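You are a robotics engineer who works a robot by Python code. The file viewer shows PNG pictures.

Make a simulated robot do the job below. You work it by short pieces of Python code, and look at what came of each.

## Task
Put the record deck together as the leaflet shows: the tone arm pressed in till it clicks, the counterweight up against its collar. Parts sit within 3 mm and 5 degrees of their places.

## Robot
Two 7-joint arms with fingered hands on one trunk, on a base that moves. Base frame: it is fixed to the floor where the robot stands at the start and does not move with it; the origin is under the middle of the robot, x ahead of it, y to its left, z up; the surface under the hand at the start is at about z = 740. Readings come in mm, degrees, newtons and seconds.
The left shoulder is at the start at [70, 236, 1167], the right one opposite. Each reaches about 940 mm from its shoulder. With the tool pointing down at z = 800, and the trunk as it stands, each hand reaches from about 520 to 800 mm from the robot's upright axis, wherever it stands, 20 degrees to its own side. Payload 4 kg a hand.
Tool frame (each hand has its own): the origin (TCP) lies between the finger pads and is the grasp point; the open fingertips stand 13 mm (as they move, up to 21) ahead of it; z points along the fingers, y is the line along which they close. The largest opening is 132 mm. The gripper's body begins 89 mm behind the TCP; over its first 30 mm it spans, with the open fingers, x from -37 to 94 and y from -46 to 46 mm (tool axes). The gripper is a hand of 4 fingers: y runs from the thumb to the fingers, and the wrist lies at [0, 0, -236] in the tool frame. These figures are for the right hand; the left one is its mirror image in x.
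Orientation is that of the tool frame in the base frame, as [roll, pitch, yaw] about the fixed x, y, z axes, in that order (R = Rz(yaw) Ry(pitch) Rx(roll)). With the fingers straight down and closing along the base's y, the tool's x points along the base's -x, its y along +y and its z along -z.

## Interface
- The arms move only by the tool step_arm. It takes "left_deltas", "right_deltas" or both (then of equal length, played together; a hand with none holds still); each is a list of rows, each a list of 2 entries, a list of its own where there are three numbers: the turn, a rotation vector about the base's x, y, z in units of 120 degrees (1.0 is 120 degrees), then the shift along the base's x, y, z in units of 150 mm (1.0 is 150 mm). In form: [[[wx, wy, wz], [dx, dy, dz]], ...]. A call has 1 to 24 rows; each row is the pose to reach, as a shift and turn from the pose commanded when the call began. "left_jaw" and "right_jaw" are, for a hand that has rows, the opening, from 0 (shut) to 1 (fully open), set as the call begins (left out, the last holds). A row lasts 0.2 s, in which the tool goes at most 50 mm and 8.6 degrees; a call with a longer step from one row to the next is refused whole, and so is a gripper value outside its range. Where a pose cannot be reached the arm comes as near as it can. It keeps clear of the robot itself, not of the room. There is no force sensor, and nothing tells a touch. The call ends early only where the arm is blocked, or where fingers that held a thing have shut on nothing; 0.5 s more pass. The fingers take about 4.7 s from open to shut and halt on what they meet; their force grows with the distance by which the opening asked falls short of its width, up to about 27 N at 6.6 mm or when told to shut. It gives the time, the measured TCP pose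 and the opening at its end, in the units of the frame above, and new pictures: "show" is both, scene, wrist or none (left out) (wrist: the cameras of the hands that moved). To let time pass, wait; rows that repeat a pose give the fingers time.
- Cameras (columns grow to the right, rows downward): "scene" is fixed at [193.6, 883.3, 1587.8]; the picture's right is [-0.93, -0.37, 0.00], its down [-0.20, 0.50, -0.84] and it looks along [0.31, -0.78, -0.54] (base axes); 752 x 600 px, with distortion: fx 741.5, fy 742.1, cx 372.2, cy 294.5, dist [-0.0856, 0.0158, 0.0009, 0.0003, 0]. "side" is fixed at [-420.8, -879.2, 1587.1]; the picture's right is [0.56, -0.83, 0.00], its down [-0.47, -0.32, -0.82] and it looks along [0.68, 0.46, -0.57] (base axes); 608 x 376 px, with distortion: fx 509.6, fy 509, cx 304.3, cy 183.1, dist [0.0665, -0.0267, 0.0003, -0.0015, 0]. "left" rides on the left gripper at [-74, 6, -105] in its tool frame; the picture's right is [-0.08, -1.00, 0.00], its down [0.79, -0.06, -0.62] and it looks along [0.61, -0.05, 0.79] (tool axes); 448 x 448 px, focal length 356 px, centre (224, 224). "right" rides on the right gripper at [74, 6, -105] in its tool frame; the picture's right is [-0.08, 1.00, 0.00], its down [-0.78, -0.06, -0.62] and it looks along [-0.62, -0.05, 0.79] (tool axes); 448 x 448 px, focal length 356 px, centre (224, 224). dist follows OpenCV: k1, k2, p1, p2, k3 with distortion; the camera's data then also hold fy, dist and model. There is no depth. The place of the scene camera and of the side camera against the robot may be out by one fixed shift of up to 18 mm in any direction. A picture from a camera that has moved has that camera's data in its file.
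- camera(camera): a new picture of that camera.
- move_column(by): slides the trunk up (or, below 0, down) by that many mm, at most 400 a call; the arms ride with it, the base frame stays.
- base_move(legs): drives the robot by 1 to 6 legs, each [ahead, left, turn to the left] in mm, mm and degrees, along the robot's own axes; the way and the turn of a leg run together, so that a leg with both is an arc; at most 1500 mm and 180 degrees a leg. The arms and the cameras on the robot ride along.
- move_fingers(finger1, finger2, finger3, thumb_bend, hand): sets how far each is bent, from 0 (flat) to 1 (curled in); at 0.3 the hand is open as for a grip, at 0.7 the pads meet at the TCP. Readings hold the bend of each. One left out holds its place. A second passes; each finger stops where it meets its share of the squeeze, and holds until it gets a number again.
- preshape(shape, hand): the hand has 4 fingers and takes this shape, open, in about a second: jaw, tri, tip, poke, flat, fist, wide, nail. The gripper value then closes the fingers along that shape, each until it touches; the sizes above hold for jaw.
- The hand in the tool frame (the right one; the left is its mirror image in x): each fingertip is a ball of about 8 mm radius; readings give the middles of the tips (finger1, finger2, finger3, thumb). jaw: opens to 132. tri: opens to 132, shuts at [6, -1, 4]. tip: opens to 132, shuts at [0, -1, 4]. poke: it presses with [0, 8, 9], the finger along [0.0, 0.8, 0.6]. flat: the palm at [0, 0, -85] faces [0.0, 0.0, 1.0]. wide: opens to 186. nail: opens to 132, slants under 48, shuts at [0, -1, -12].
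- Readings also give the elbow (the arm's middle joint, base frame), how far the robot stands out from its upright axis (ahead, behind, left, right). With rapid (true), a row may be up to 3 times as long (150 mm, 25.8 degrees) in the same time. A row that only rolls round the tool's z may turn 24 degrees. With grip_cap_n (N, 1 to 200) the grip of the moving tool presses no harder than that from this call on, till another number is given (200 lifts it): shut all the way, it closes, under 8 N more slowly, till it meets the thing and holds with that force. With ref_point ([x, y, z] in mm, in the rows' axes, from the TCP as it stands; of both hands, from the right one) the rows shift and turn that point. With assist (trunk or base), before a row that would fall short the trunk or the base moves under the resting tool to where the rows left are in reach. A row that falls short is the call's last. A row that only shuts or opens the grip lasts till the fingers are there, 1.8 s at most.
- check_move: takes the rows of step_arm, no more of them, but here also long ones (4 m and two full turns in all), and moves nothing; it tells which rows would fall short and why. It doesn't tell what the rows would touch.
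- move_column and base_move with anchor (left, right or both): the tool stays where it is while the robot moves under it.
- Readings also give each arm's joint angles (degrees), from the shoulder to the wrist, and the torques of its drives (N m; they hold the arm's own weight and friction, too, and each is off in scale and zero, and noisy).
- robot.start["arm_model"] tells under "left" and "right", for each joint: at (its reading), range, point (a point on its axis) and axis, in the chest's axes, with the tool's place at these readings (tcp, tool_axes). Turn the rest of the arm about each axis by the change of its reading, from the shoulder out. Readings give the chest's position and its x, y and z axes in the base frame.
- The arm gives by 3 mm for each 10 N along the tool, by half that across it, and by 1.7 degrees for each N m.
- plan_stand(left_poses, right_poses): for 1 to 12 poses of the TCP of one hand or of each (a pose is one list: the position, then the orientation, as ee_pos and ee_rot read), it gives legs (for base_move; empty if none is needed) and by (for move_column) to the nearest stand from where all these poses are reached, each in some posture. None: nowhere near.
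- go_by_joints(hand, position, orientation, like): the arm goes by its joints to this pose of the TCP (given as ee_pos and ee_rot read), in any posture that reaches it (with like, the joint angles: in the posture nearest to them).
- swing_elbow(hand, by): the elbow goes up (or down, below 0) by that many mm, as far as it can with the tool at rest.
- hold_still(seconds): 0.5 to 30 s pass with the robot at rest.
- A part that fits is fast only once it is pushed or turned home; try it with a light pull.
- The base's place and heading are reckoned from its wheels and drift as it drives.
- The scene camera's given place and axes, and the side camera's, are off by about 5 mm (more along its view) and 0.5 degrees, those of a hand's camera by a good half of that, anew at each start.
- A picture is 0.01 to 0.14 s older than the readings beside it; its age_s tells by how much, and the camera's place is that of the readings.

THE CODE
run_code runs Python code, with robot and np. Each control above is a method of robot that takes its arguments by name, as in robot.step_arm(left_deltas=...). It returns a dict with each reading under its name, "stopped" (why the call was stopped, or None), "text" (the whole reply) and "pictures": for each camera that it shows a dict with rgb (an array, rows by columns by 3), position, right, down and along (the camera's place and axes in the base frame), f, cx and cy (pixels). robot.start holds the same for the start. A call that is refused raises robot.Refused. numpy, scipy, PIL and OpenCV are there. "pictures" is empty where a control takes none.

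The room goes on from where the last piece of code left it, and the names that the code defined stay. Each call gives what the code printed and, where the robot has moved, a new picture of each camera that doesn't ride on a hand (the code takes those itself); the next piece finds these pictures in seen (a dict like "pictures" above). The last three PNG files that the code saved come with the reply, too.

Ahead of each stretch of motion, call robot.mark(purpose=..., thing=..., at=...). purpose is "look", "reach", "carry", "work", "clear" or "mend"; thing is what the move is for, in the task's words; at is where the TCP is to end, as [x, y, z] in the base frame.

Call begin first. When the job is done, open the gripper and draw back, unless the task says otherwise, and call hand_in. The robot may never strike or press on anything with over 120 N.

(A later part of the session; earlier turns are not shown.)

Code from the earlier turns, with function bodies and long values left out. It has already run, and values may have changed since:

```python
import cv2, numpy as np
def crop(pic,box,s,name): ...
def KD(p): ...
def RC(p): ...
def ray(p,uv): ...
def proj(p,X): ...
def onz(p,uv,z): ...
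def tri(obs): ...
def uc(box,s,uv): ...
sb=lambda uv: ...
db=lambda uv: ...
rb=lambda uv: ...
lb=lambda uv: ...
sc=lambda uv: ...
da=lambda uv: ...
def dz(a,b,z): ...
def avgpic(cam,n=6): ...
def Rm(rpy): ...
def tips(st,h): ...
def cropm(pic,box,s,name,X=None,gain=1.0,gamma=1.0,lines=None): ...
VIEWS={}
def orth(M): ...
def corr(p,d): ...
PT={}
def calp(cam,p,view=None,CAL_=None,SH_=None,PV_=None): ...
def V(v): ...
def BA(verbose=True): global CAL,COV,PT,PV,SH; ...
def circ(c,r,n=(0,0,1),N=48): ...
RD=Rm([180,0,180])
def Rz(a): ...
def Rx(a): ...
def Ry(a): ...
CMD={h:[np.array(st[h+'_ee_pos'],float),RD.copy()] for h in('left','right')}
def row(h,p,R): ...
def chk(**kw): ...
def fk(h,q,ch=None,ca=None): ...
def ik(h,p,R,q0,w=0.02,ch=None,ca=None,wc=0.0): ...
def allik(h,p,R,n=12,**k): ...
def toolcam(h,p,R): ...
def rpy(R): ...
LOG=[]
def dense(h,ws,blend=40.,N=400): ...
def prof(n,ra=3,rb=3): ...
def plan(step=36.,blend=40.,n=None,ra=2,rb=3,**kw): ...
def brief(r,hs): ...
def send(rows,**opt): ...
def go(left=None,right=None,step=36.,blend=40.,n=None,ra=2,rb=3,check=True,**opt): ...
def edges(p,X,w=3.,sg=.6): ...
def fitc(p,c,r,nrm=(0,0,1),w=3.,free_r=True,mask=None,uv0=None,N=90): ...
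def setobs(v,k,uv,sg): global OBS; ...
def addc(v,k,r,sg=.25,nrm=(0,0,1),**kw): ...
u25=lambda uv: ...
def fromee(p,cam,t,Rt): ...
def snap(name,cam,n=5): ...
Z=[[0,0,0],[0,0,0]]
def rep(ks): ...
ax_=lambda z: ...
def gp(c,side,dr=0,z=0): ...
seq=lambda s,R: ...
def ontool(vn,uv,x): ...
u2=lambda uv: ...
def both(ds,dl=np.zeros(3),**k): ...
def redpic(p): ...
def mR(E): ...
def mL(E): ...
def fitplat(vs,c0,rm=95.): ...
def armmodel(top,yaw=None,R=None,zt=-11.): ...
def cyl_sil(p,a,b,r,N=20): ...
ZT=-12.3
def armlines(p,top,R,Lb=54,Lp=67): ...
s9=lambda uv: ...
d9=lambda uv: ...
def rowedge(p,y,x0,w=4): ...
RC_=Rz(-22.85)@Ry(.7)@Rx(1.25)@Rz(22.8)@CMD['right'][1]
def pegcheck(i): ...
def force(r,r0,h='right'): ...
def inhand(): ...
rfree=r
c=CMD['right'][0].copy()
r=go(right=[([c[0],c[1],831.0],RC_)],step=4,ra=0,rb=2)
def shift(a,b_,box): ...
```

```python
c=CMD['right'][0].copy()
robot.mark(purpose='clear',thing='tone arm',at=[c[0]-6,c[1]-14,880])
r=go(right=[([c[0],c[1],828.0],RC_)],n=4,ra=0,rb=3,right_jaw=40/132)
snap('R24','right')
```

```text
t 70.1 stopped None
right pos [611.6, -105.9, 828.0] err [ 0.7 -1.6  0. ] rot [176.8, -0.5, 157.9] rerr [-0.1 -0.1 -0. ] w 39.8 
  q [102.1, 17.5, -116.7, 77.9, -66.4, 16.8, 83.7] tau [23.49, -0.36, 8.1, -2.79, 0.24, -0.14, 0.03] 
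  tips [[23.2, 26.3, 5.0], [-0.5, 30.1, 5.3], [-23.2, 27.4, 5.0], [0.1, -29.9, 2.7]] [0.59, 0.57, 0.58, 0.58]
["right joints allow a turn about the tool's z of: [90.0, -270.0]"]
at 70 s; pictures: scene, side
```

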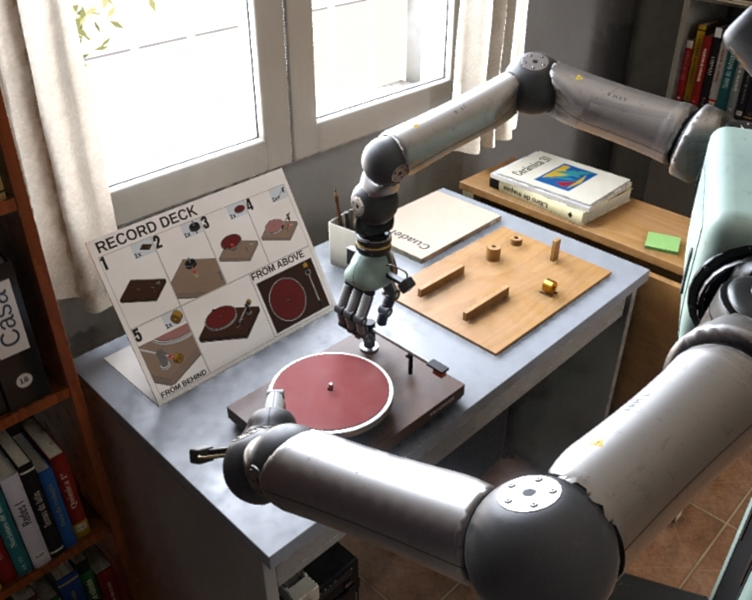

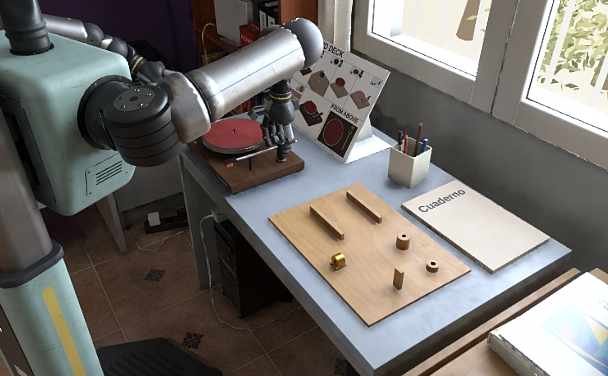

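```python
c=CMD['right'][0].copy();RW=Rz(-23.3)@RD
r=go(right=[([c[0],c[1],872],RC_),([c[0]-22,c[1]-36,884],RW)],step=26,blend=14,ra=2,rb=1)
v=snap('R25','right');snap('S25','scene');snap('D25','side')
AT=np.array([613.3,-105,836.2]);RAT=Rz(-22.9)
cropm(v,(0,0,448,448),2,'a.png',lines=armlines(v,AT,RAT),gamma=.7)
print(PT['cw'])
robot.mark(purpose='reach',thing='counterweight',at=[352.5,-458,769])
r=robot.preshape(shape='tip',hand='right');LOG.append((r,{h:[a.copy() for a in CMD[h]] for h in CMD}));brief(r,['right'])
def cwlines(p,c,ex,rr=14.5,hl=11.5):
    ex=np.array(ex,float);return [circ(c-hl*ex,rr,ex),circ(c+hl*ex,rr,ex),circ(c-hl*ex,4,ex)]+cyl_sil(p,c-hl*ex,c+hl*ex,rr)
EX=Rz(-23.3)[:,0]
cropm(V('S25'),(530,268,570,305),18,'b.png',lines=cwlines(V('S25'),PT['cw'],EX))
cropm(V('D25'),(320,245,358,280),18,'c.png',lines=cwlines(V('D25'),PT['cw'],EX))
```

```text
t 71.6 stopped None
right pos [589.2, -140.4, 885.2] err [ 0.3 -0.1  1.2] rot [-179.8, 0.1, 157.0] rerr [-0.2 -0.   0.3] w 40.4 
  q [109.1, 22.2, -116.0, 85.9, -72.8, 18.7, 85.5] tau [22.55, -0.59, 7.91, -3.06, -0.06, 0.05, -0.05] 
  tips [[23.2, 28.0, 4.4], [-0.6, 28.3, 5.6], [-23.0, 28.3, 5.6], [0.4, -29.0, 3.4]] [0.58, 0.58, 0.58, 0.58]
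["right joints allow a turn about the tool's z of: [90.0, -270.0]"]
[ 352.9 -459.2  765.1]
t 72.5 stopped None
right pos [589.2, -140.5, 885.2] err [ 0.3 -0.2  1.2] rot [-179.8, 0.1, 157.0] rerr [-0.2 -0.   0.3] w 130.8 
  q [109.1, 22.2, -116.0, 85.8, -72.8, 18.8, 85.5] tau [22.44, -0.12, 7.82, -3.09, 0.07, -0.18, 0.05] 
  tips [[23.4, 95.0, -6.4], [0.1, 73.2, 5.1], [-23.0, 98.7, -9.0], [-0.3, -73.3, 4.9]] [0.1, 0.31, 0.06, 0.32]
at 72 s; pictures: scene, side, a.png, b.png, c.png
```

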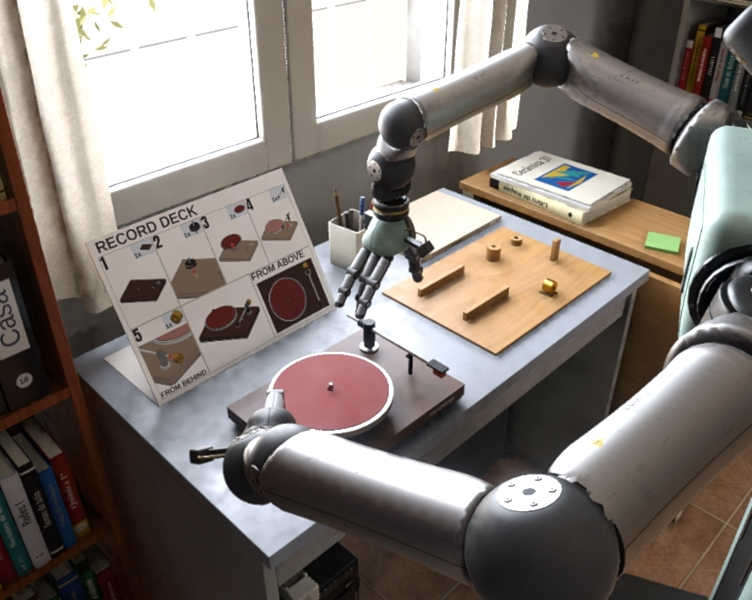

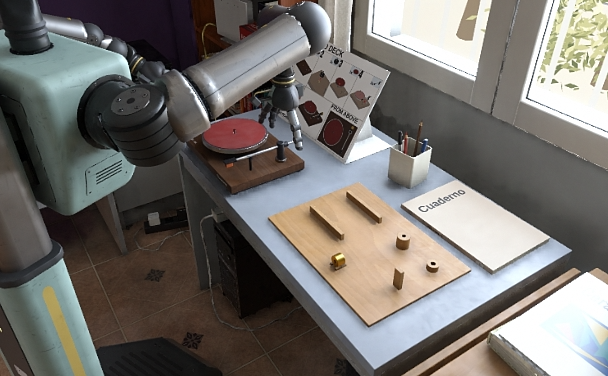

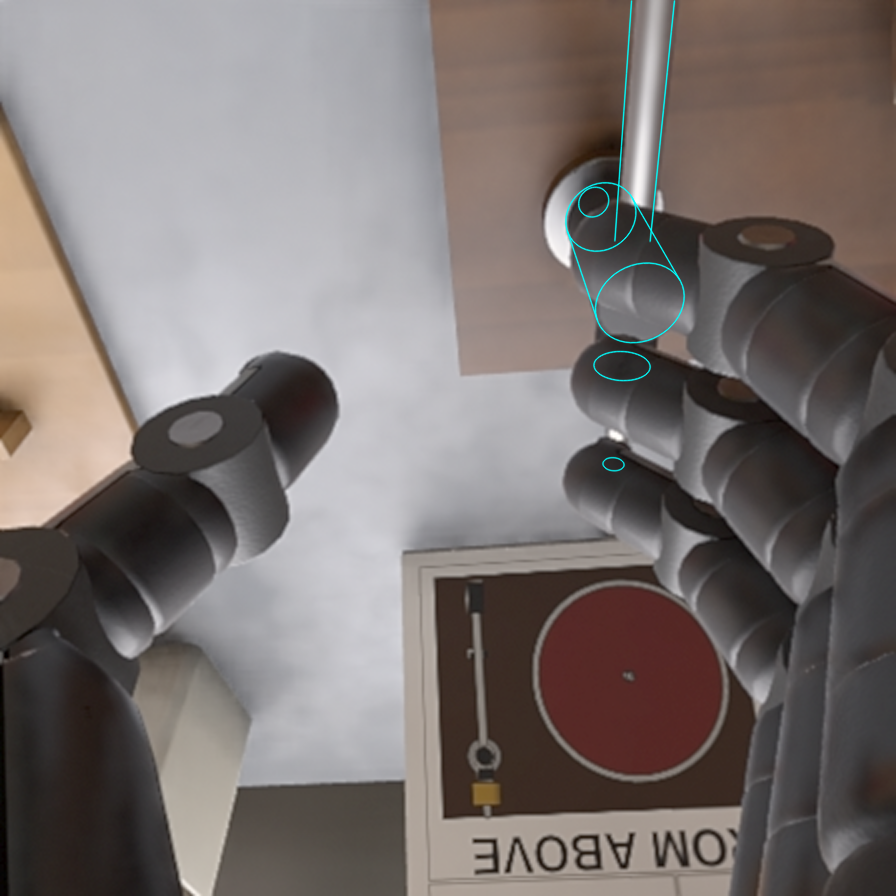

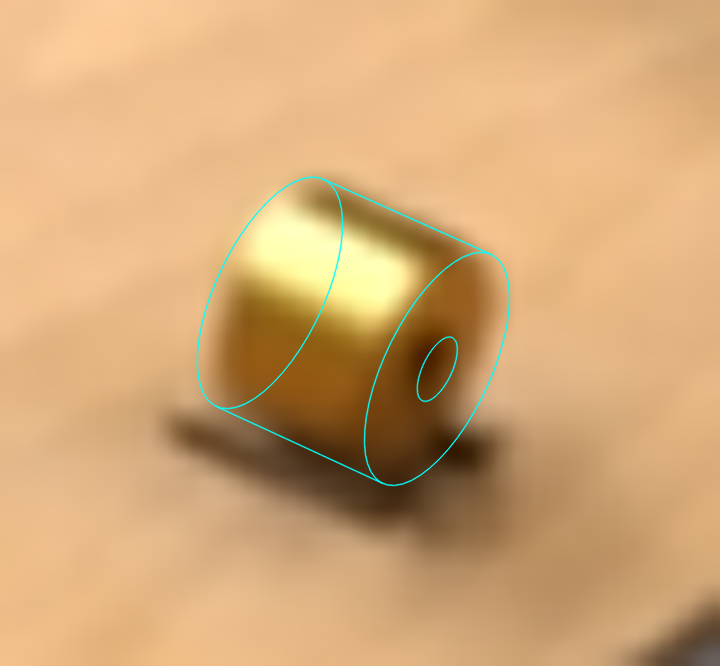

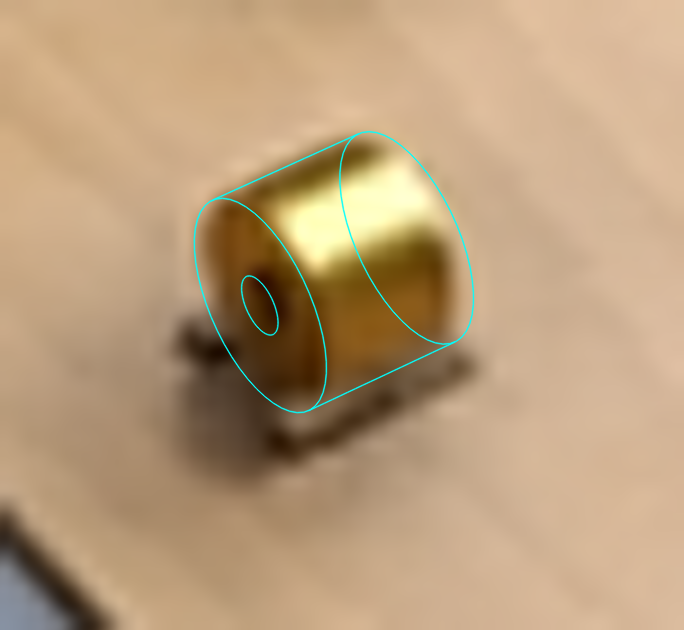

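```python
v=snap('R26','right');snap('S26','scene');snap('D26','side')
cropm(v,(200,0,448,280),4,'a.png',lines=armlines(v,AT,RAT),gamma=.8)
CW=PT['cw'].copy()
r=go(right=[([CW[0],CW[1]+1,862],RW),([CW[0],CW[1]+1,808],RW)],step=36,blend=45,ra=2,rb=3,right_jaw=46/132)
v=snap('R27','right');cropm(v,(0,0,448,448),2.3,'b.png',lines=cwlines(v,CW,EX,14,10),X=tips(r,'right'))
snap('S27','scene');snap('D27','side');snap('L27','left')
cropm(V('S27'),(335,295,460,390),9,'c.png',lines=armlines(V('S27'),AT,RAT))
```

```text
right hand would fall short: row 12, 13, 14 (row 12: joint 3, 5 at its end (1 is at the shoulder); short by 20.0 mm and 0.0 degrees; another posture of the arm reaches the last pose; with assist the robot looks for a place from which the rows are in reach)
right fingertips at the last pose, as now bent (base frame): [[369.0, -362.0, 814.0], [382.0, -391.0, 803.0], [413.0, -376.0, 818.0], [324.0, -525.0, 803.0]]
Traceback (most recent call last):
  File "code46", line 5, in <module>
    r=go(right=[([CW[0],CW[1]+1,862],RW),([CW[0],CW[1]+1,808],RW)],step=36,blend=45,ra=2,rb=3,right_jaw=46/132)
  File "code13", line 43, in go
    if 'fall short' in t: print(t);raise RuntimeError('short')
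                                   ^^^^^^^^^^^^^^^^^^^^^^^^^^^
RuntimeError: short
at 72 s; pictures: scene, side, a.png
```

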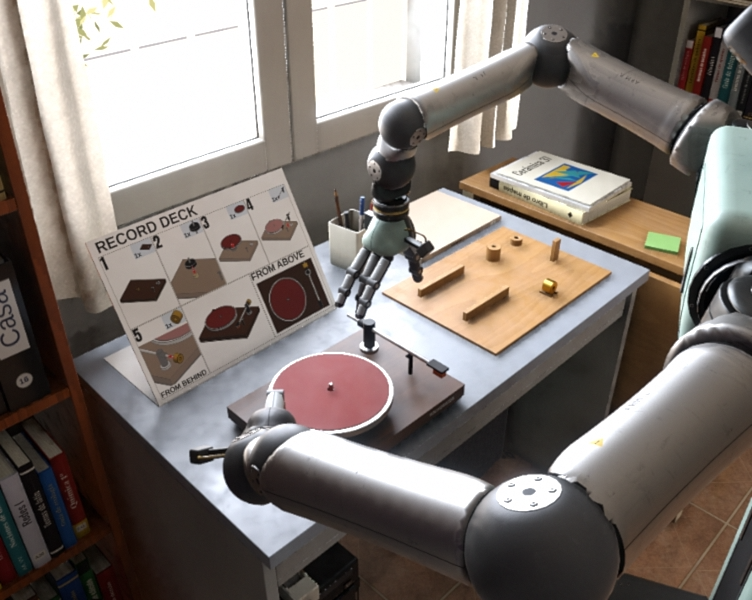

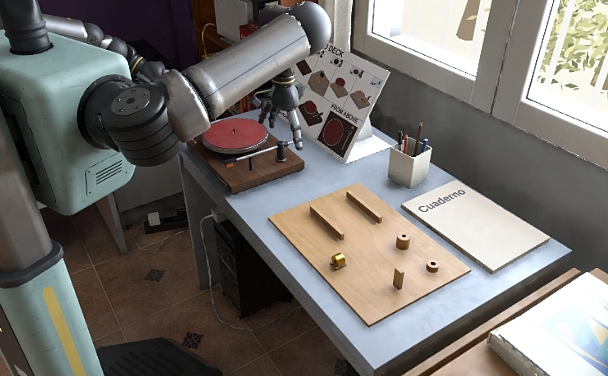

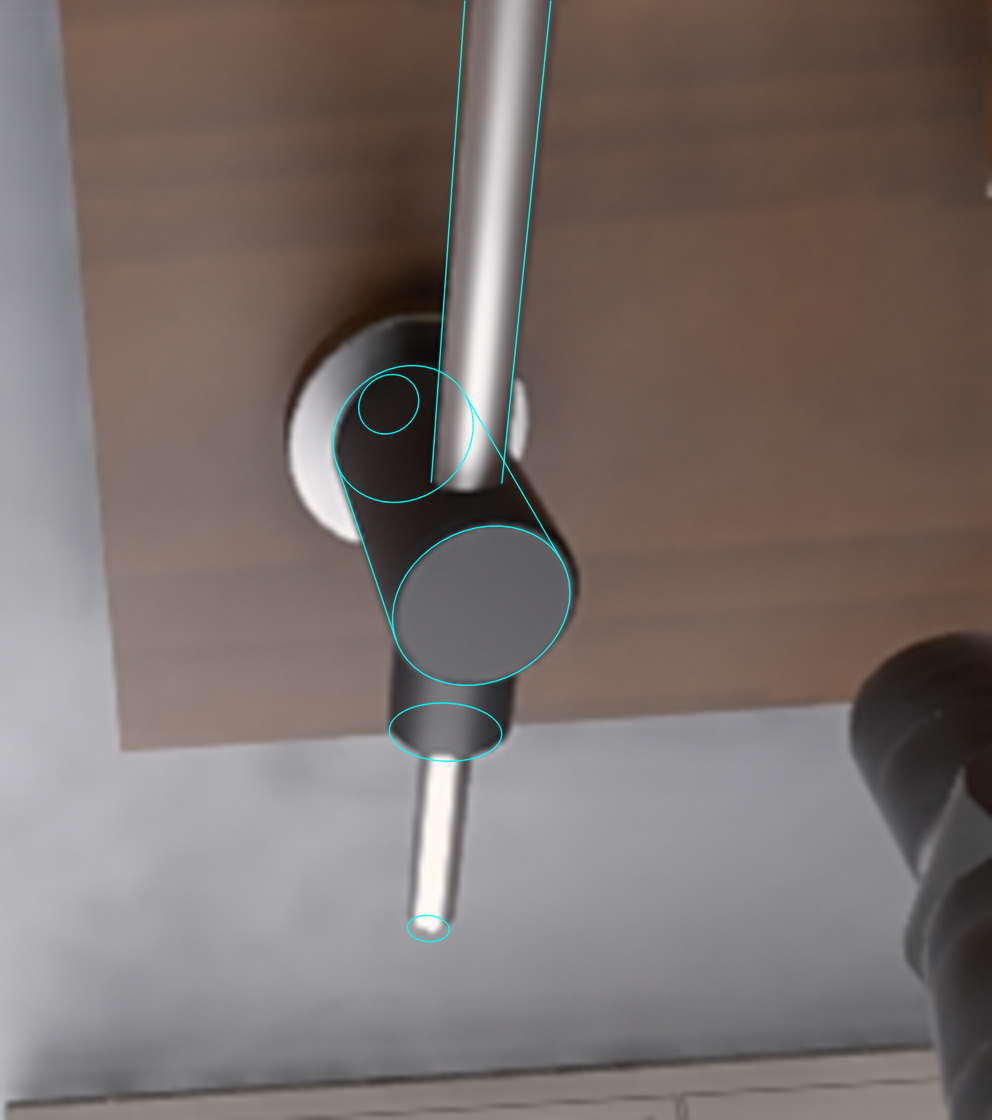

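```python
STE=AT+RAT@[57.7,0,ZT];print(STE)
for tilt in(0,8,-8):
    R_=Rz(-23.3)@Rx(tilt)@RD
    for z in(769,800,820,840):
        q,e,m=ik('right',np.array([CW[0],CW[1],z]),R_,np.array([90,85,-110,118,-75,-8,52.]),wc=1,w=0.005);print(tilt,z,q.round(),round(e,1),round(m))
pre=STE+RAT@[30,0,4.5]
ws=[([480,-290,858],RW),([CW[0]+8,CW[1]+11,815],RW),([CW[0],CW[1]+1,800],RW),([CW[0],CW[1]+1,769],RW),([CW[0],CW[1]+1,808],RW),([440,-390,826],RW),(pre+RAT@[0,-80,5],RW),(pre,RW),(STE+RAT@[-26,0,4.5],RW),(STE+RAT@[-26,0,70],RW)]
_=chk(right=ws)
```

```text
[ 666.5 -127.5  823.9]
0 769 [  88.   88. -104.  118.  -75.   -8.   52.] 0.0 9
0 800 [  91.   90. -101.  120.  -81.   -5.   54.] 0.0 3
0 820 [ 14.  90. -21. 122. -84.  -3.  55.] 0.3 0
0 840 [-10. 113. -11. 125. -60.   7.  60.] 0.0 19
8 769 [ 76.  94. -93. 117. -68.  -2.  45.] 0.0 16
8 800 [ 64.  95. -77. 119. -72.   1.  47.] 0.0 12
8 820 [ 45.  97. -56. 120. -72.   4.  48.] 0.0 12
8 840 [ 28. 100. -39. 122. -70.   8.  50.] 0.0 14
-8 769 [ 105.   81. -124.  119.  -79.  -11.   61.] 0.0 5
-8 800 [ 117.   81. -131.  121.  -83.   -8.   62.] 0.0 1
-8 820 [ 129.   81. -141.  123.  -84.   -5.   63.] 0.0 0
-8 840 [-24. 122.  -1. 126. -58.   5.  68.] 0.0 18
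every row is in reach
right fingertips at the last pose, as now bent (base frame): [[659.0, -21.0, 900.0], [671.0, -50.0, 889.0], [703.0, -36.0, 904.0], [614.0, -184.0, 889.0]]
at 72 s; pictures: scene, side
```

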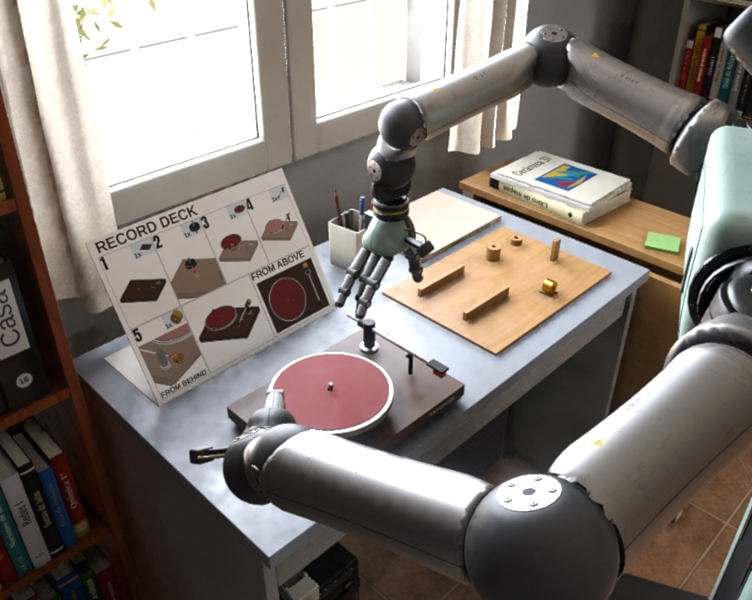

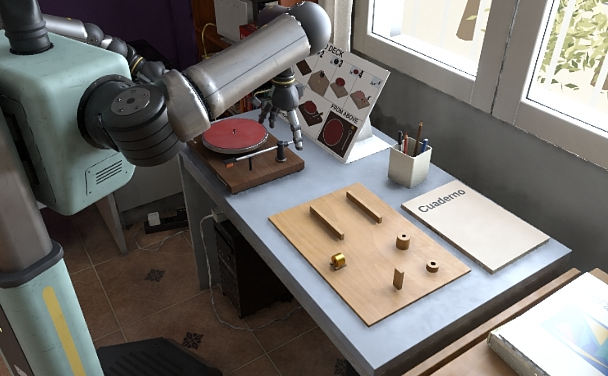

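```python
r=go(right=[([CW[0]+32,CW[1]+8,812],RW),([CW[0],CW[1]+.5,794],RW)],step=36,blend=25,ra=2,rb=4,right_jaw=46/132)
v=snap('R27','right');cropm(v,(0,0,448,448),2.3,'b.png',lines=cwlines(v,CW,EX,14,10),X=tips(r,'right'))
snap('S27','scene');snap('D27','side');snap('L27','left')
cropm(V('S27'),(335,295,460,390),9,'c.png',lines=armlines(V('S27'),AT,RAT))
```

```text
t 76.7 stopped None
right pos [354.0, -458.1, 793.9] err [ 1.1  0.6 -0.1] rot [-179.9, 0.0, 157.0] rerr [-0.1  0.   0.3] w 45.6 
  q [116.6, 89.1, -128.9, 120.5, -79.2, -5.9, 53.7] tau [7.64, -7.28, 7.73, 0.47, 0.05, -0.02, 0.05] 
  tips [[22.8, 103.5, -13.2], [0.4, 31.4, 5.0], [-23.1, 103.6, -11.8], [-0.3, -33.0, 3.6]] [0.01, 0.56, 0.0, 0.56]
["right joints allow a turn about the tool's z of: [110.0, -220.0]"]
at 77 s; pictures: scene, side, b.png, c.png
```

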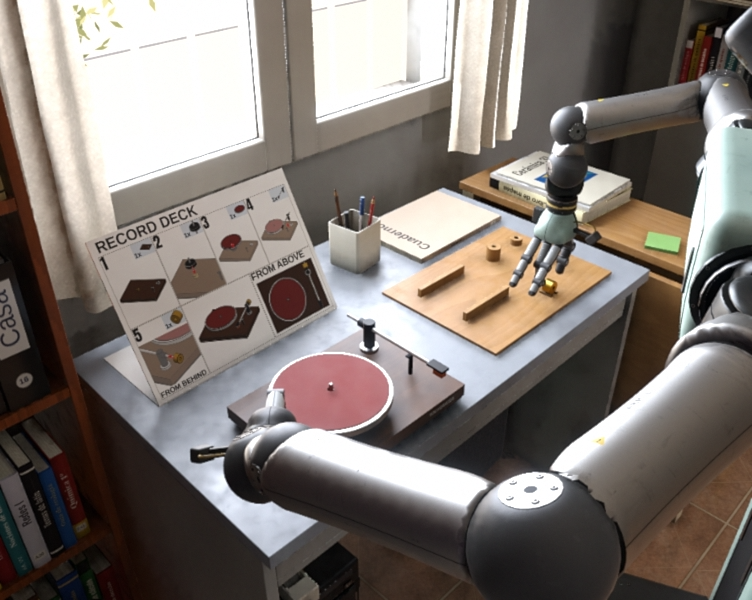

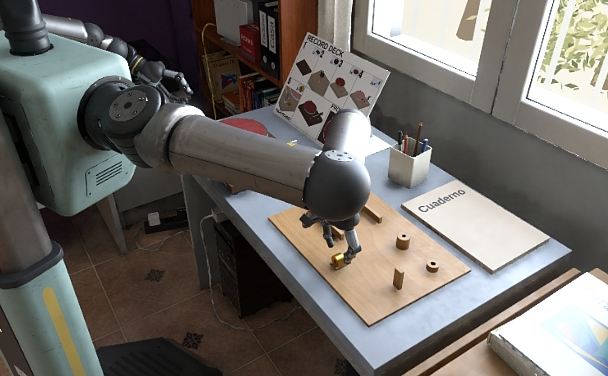

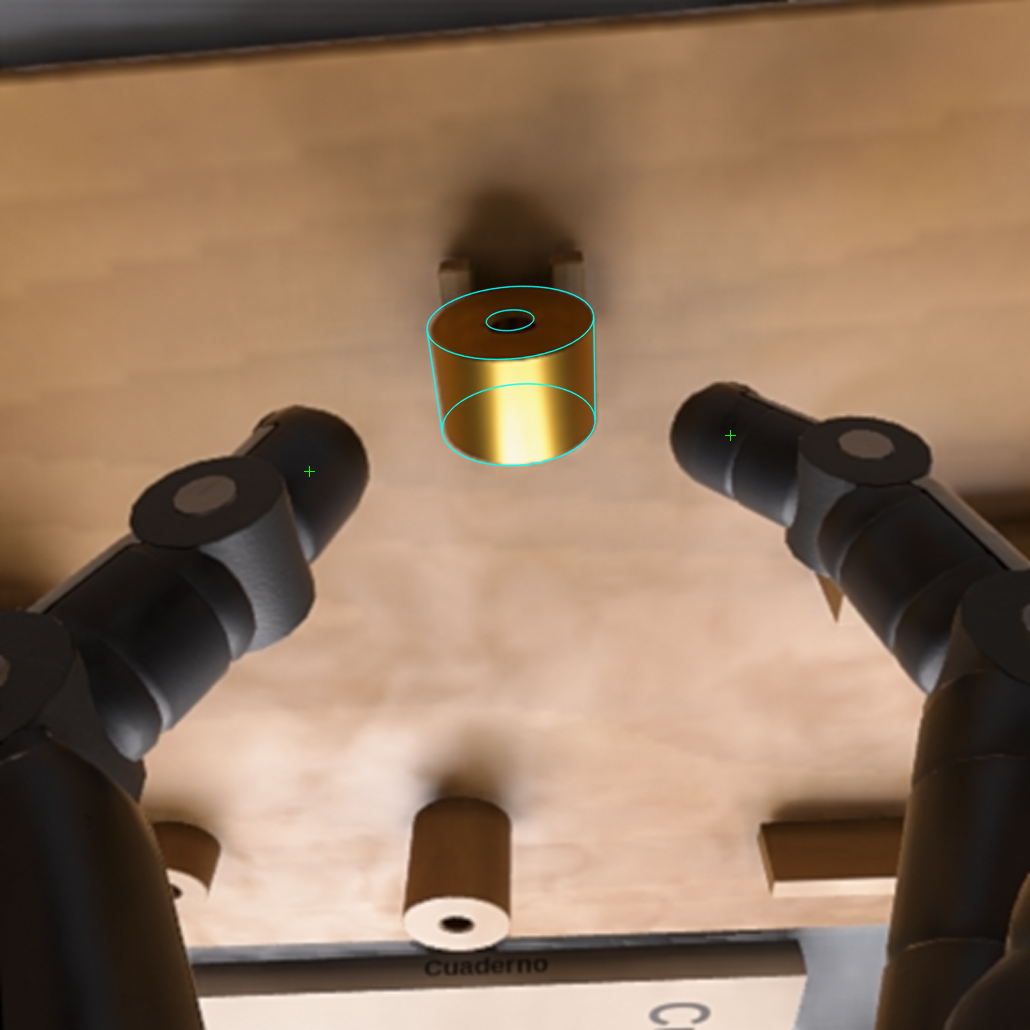

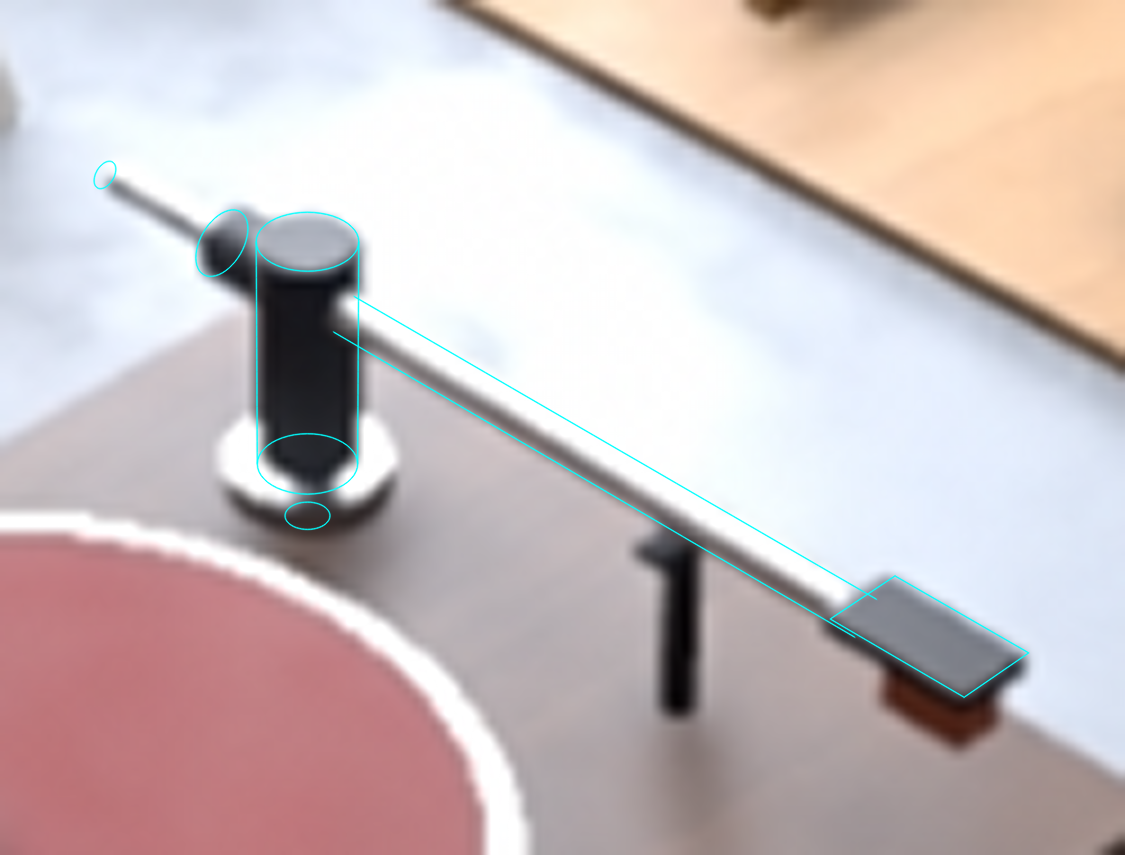

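```python
r=go(right=[([352.6,-458.9,768.9],RW)],step=10,ra=1,rb=2)
v=snap('R28','right');cropm(v,(100,100,350,300),4,'a.png',lines=cwlines(v,CW,EX,14,10),X=tips(r,'right'))
print(tips(r,'right')[[1,3]],tips(r,'right')[[1,3]].mean(0)-CW)
```

```text
t 78.1 stopped None
right pos [352.3, -459.2, 768.6] err [-0.3 -0.3 -0.3] rot [-179.9, -0.1, 157.0] rerr [-0.1  0.1  0.3] w 45.6 
  q [113.0, 88.2, -130.7, 119.0, -74.1, -7.9, 52.6] tau [8.18, -6.1, 8.62, 0.45, -0.04, -0.1, 0.0] 
  tips [[22.8, 103.5, -13.2], [0.4, 31.4, 5.0], [-23.1, 103.6, -11.8], [-0.3, -33.0, 3.6]] [0.01, 0.56, 0.0, 0.56]
["right joints allow a turn about the tool's z of: [120.0, -220.0]"]
[[ 364.2 -430.1  763.5]
 [ 339.7 -489.7  765.1]] [-1.  -0.8 -0.8]
at 78 s; pictures: scene, side, a.png
```

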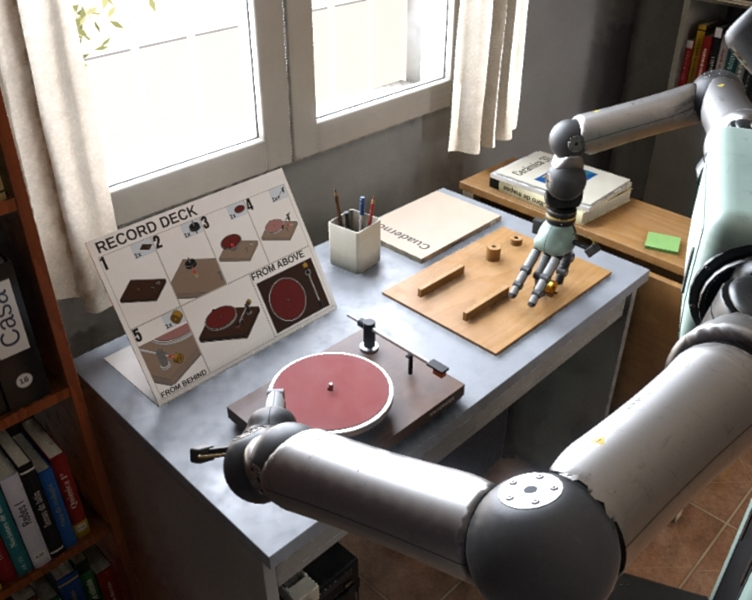

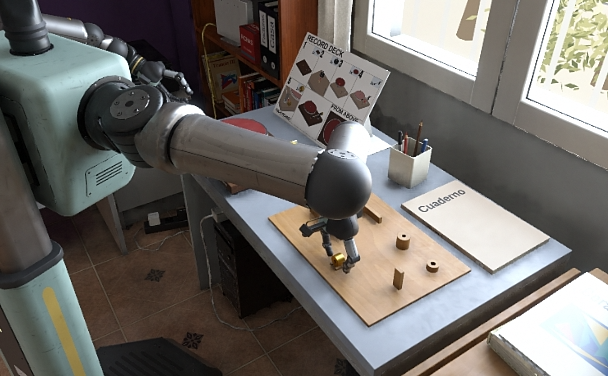

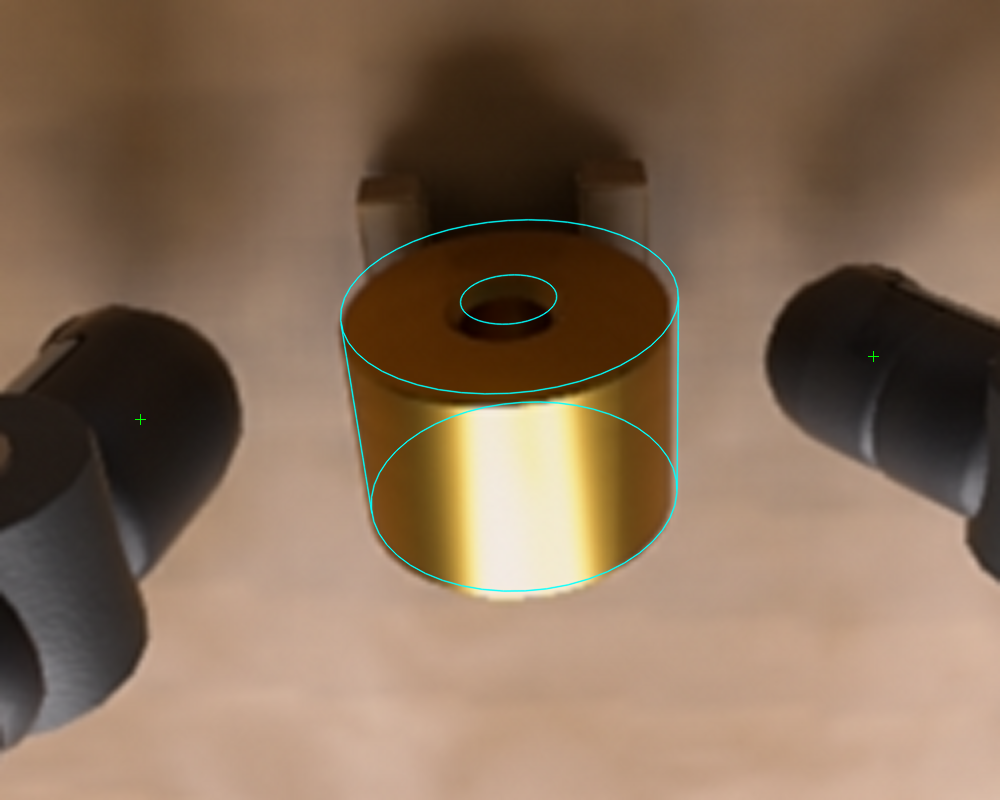

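```python
r=send({'right_deltas':[Z]},right_jaw=0,grip_cap_n=15)
v=snap('R29','right');cropm(v,(100,100,350,300),4,'a.png',lines=cwlines(v,CW,EX,14,10),X=tips(r,'right'))
```

```text
t 80.0 stopped None
right pos [352.4, -459.1, 768.5] err [-0.2 -0.2 -0.4] rot [-179.9, 0.0, 157.0] rerr [-0.1  0.   0.3] w 23.3 
  q [113.0, 88.2, -130.7, 119.0, -74.1, -7.9, 52.5] tau [8.53, -5.93, 7.93, 0.31, -0.07, -0.19, 0.12] 
  tips [[23.2, 89.8, -2.0], [-0.3, 18.7, 5.5], [-22.9, 92.2, -2.9], [-0.6, -21.1, 2.8]] [0.13, 0.64, 0.12, 0.63]
["right joints allow a turn about the tool's z of: [120.0, -220.0]"]
at 80 s; pictures: scene, side, a.png
```

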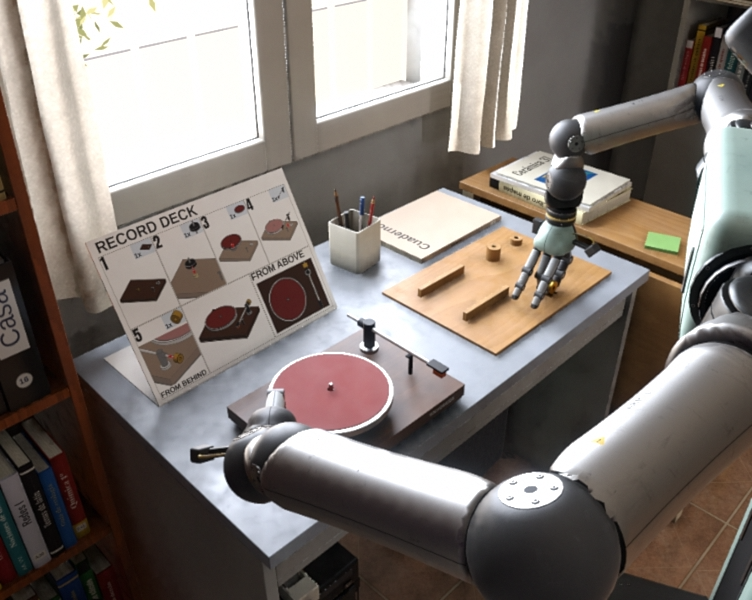

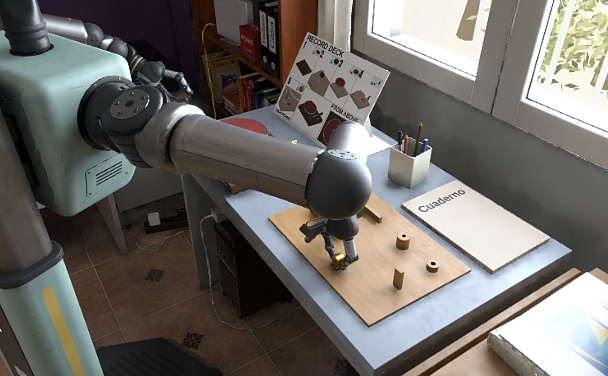

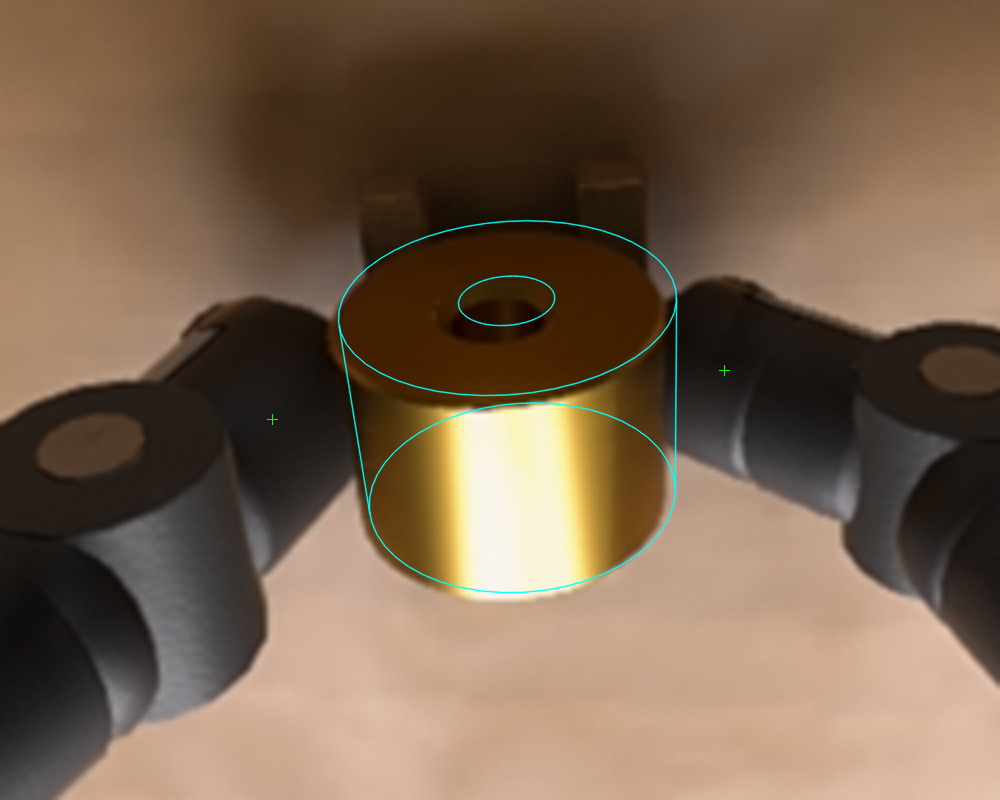

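```python
AX0=AT+[0.1,0.3,ZT];RI=Rz(-23.2)@RD
def ap(x,y=0,z=0): return AX0+RAT@np.array([x,y+1.6,z+3.2])
robot.mark(purpose='carry',thing='counterweight',at=ap(32.5).tolist())
c=CMD['right'][0].copy()
r=go(right=[(c+[0,0,28],RW),([425,-392,826],RW),(ap(70,-110,38),RI),(ap(88,0,30),RI),(ap(84,0,0),RI),(ap(73.5,0,0),RI)],step=34,blend=[14,40,50,16,5],ra=4,rb=7)
def cwcheck(i,off=(-1.3,-1.6,3.2)):
    t,R=np.array(r['right_ee_pos']),Rm(r['right_ee_rot']);cc=t+R@np.array(off);print('cw in arm frame (readings)',RAT.T@(cc-AX0))
    st_=lambda v:cyl_sil(v,AX0+24*RAT[:,0],AX0+57.7*RAT[:,0],3)
    v=snap('R%d'%i,'right');cropm(v,(100,0,350,280),4,'a.png',lines=cwlines(v,cc,-R[:,0],14,10)+armlines(v,AT,RAT)[:1]+armlines(v,AT,RAT)[3:5]+st_(v),gamma=.7)
    v=snap('S%d'%i,'scene');cropm(v,(320,290,385,345),15,'b.png',lines=cwlines(v,cc,-R[:,0],14,10)[:3:2],gamma=.8)
    v=snap('D%d'%i,'side');cropm(v,(272,118,322,158),20,'c.png',lines=cwlines(v,cc,-R[:,0],14,10)[:3:2],gamma=.7)
cwcheck(30)
```

```text
t 85.4 stopped None
right pos [681.6, -132.3, 828.9] err [-0.1 -0.5  1.8] rot [179.9, 0.1, 156.9] rerr [ 0.1 -0.1  0.1] w 23.3 
  q [97.6, 7.0, -119.3, 49.2, -72.5, 23.9, 67.1] tau [25.67, -0.15, 5.8, -3.38, 0.08, -0.2, 0.09] 
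  tips [[23.0, 78.3, 4.0], [-0.3, 18.7, 5.5], [-23.0, 76.8, 4.4], [-1.0, -20.1, 2.2]] [0.26, 0.63, 0.27, 0.63]
["right joints allow a turn about the tool's z of: [110.0, -260.0]"]
cw in arm frame (readings) [74.9 -0.5  1.8]
code38:10: RuntimeWarning: invalid value encountered in sqrt
  T=np.linspace(0,1,N)[:,None];return [a+T*(b-a)+r*(k*w+sg*np.sqrt(1-k*k)*s) for sg in(-1,1)]
at 85 s; pictures: scene, side, a.png, b.png, c.png
```

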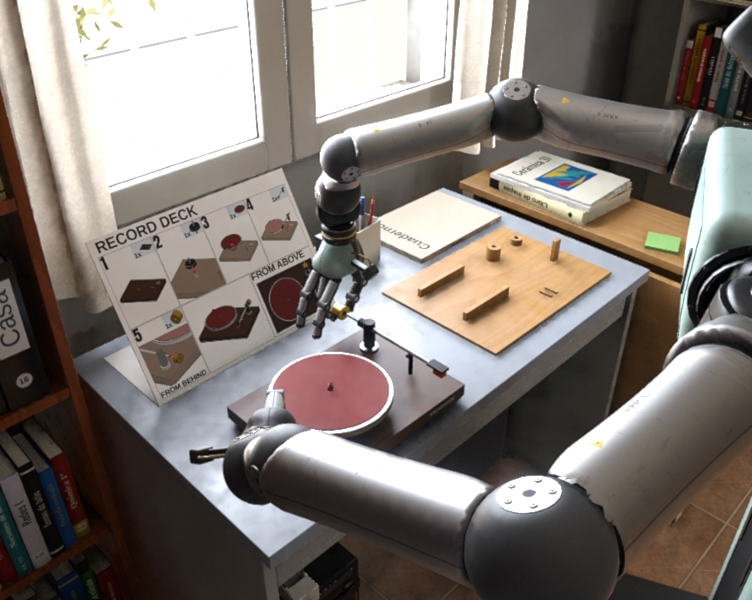

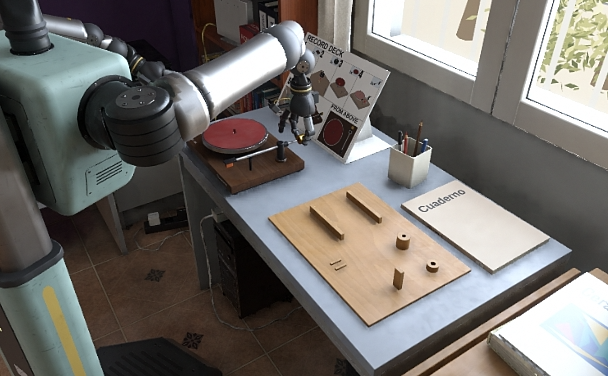

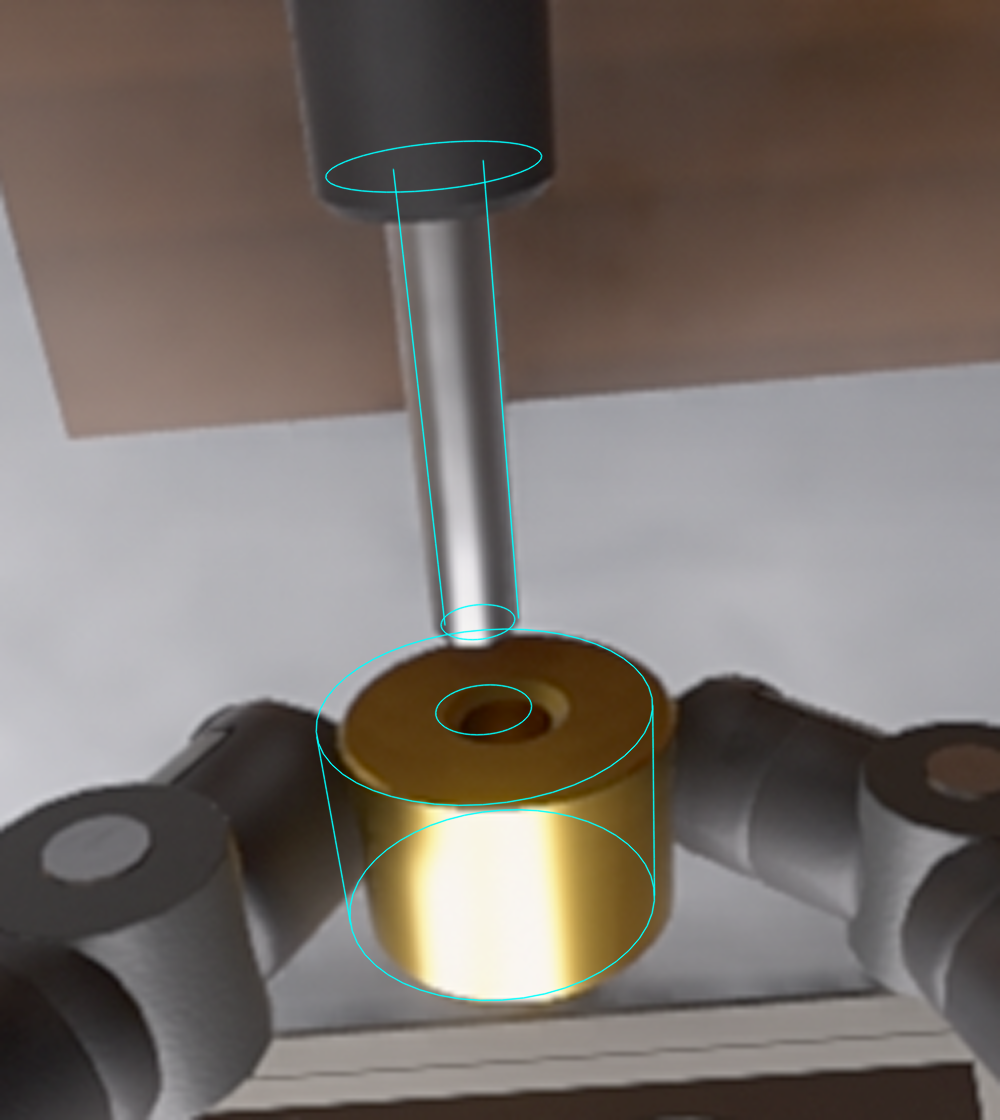

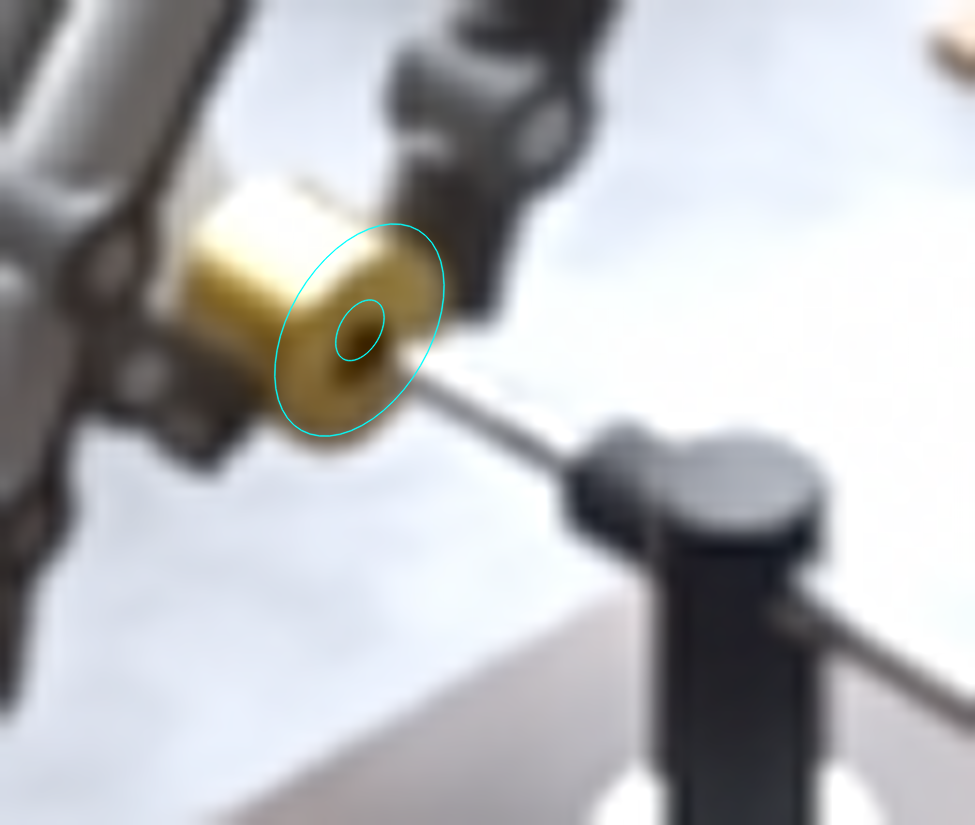

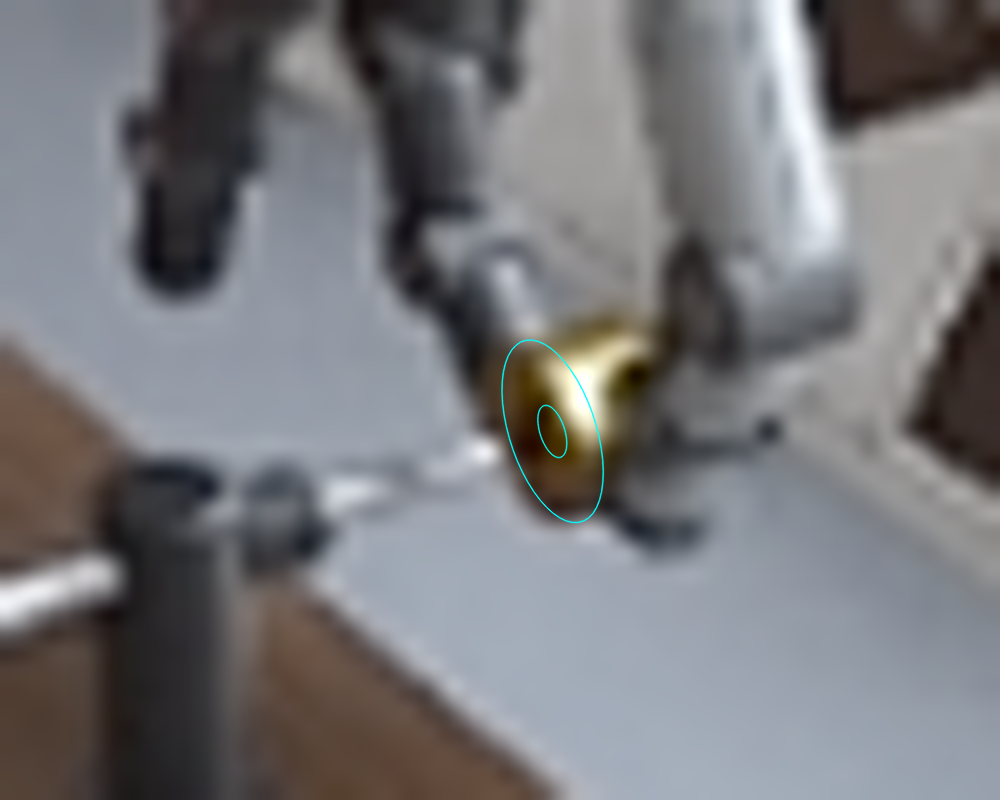

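```python
ex,ey,ez=RAT.T
W=lambda x,y=0,z=0:AX0+RAT@np.array([x,y,z],float)
v=V('R30');r30=lambda uv:uc((100,0),4,uv)
hf=fitc(v,W(64.5,1.4,1.8),5,ex,uv0=r30((508,711)),w=1.5);print('hole',hf[:4])
ff=fitc(v,W(64.5,1.4,1.8),13.7,ex,w=2);print('face',ff[:4])
print('stub rows',[(y,round(rowedge(v,y,a,3),1),round(rowedge(v,y,b_,3),1)) for y,a,b_ in[(20,175,238),(40,178,238),(65,197,224),(95,201,226),(115,204,227),(150,208,229)]])
fs=fitc(V('S30'),W(63.5,1.4,1.8),14,ex,w=1.2,free_r=False,uv0=uc((320,290),15,(360,341)));print('S face',fs[:4],uc((320,290),15,(362,343)))
X,e=tri([(v,ff[0]),(V('S30'),fs[0])]);print(RAT.T@(X-AX0),e)
X,e=tri([(v,ff[0]),(V('S30'),uc((320,290),15,(362,343))),(V('D30'),uc((272,118),20,(540,440)))]);print(RAT.T@(X-AX0),e)
X,e=tri([(v,r30((477,630))),(V('R26'),uc((200,0),4,(431,925))),(V('S30'),uc((320,290),15,(406,362))),(V('D30'),uc((272,118),20,(492,453)))]);print('stub end',RAT.T@(X-AX0),e)
def ov(vn,box,s,name,c):
    v=V(vn);cropm(v,box,s,name,lines=[np.array([W(-60),W(64)]),circ(W(24),8,ex),circ(W(57.7),3.2,ex),circ(c,14,ex),circ(c,4,ex)],gamma=.8)
ov('S30',(320,290,385,345),15,'b.png',W(63.5,1.4,1.5));ov('D30',(272,118,322,158),20,'c.png',W(63.5,1.4,1.5))
snap('L30','left');u=proj(V('L30'),W(50))[0].astype(int);ov('L30',(u[0]-30,u[1]-40,u[0]+30,u[1]+50),11,'a.png',W(63.5,1.4,1.5))
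```

```text
hole (array([226.1, 177.2]), np.float64(5.17), 0.1, 82)
face (array([225.9, 177.5]), np.float64(13.5), 0.12, 56)
stub rows [(20, np.float64(175.5), np.float64(237.3)), (40, np.float64(178.5), np.float64(238.1)), (65, np.float64(196.8), np.float64(220.9)), (95, np.float64(200.0), np.float64(223.1)), (115, np.float64(203.3), np.float64(226.2)), (150, np.float64(212.9), np.float64(228.9))]
S face (array([343.6, 312.7]), np.float64(14.0), 0.18, 82) (343.6666666666667, 312.4)
[64.6  0.9  0.8] [array([-1.6, -3.1]), array([-0.5, -0.3])]
[64.2  0.8  0.8] [array([-2. , -4.1]), array([-0.4, -0. ]), array([ 0.2, -0.3])]
stub end [56.1 -0.   1.4] [array([ 0.5, -4.6]), array([0.3, 0.2]), array([0., 0.]), array([ 0.4, -0.2])]
at 85 s; pictures: b.png, c.png, a.png
```

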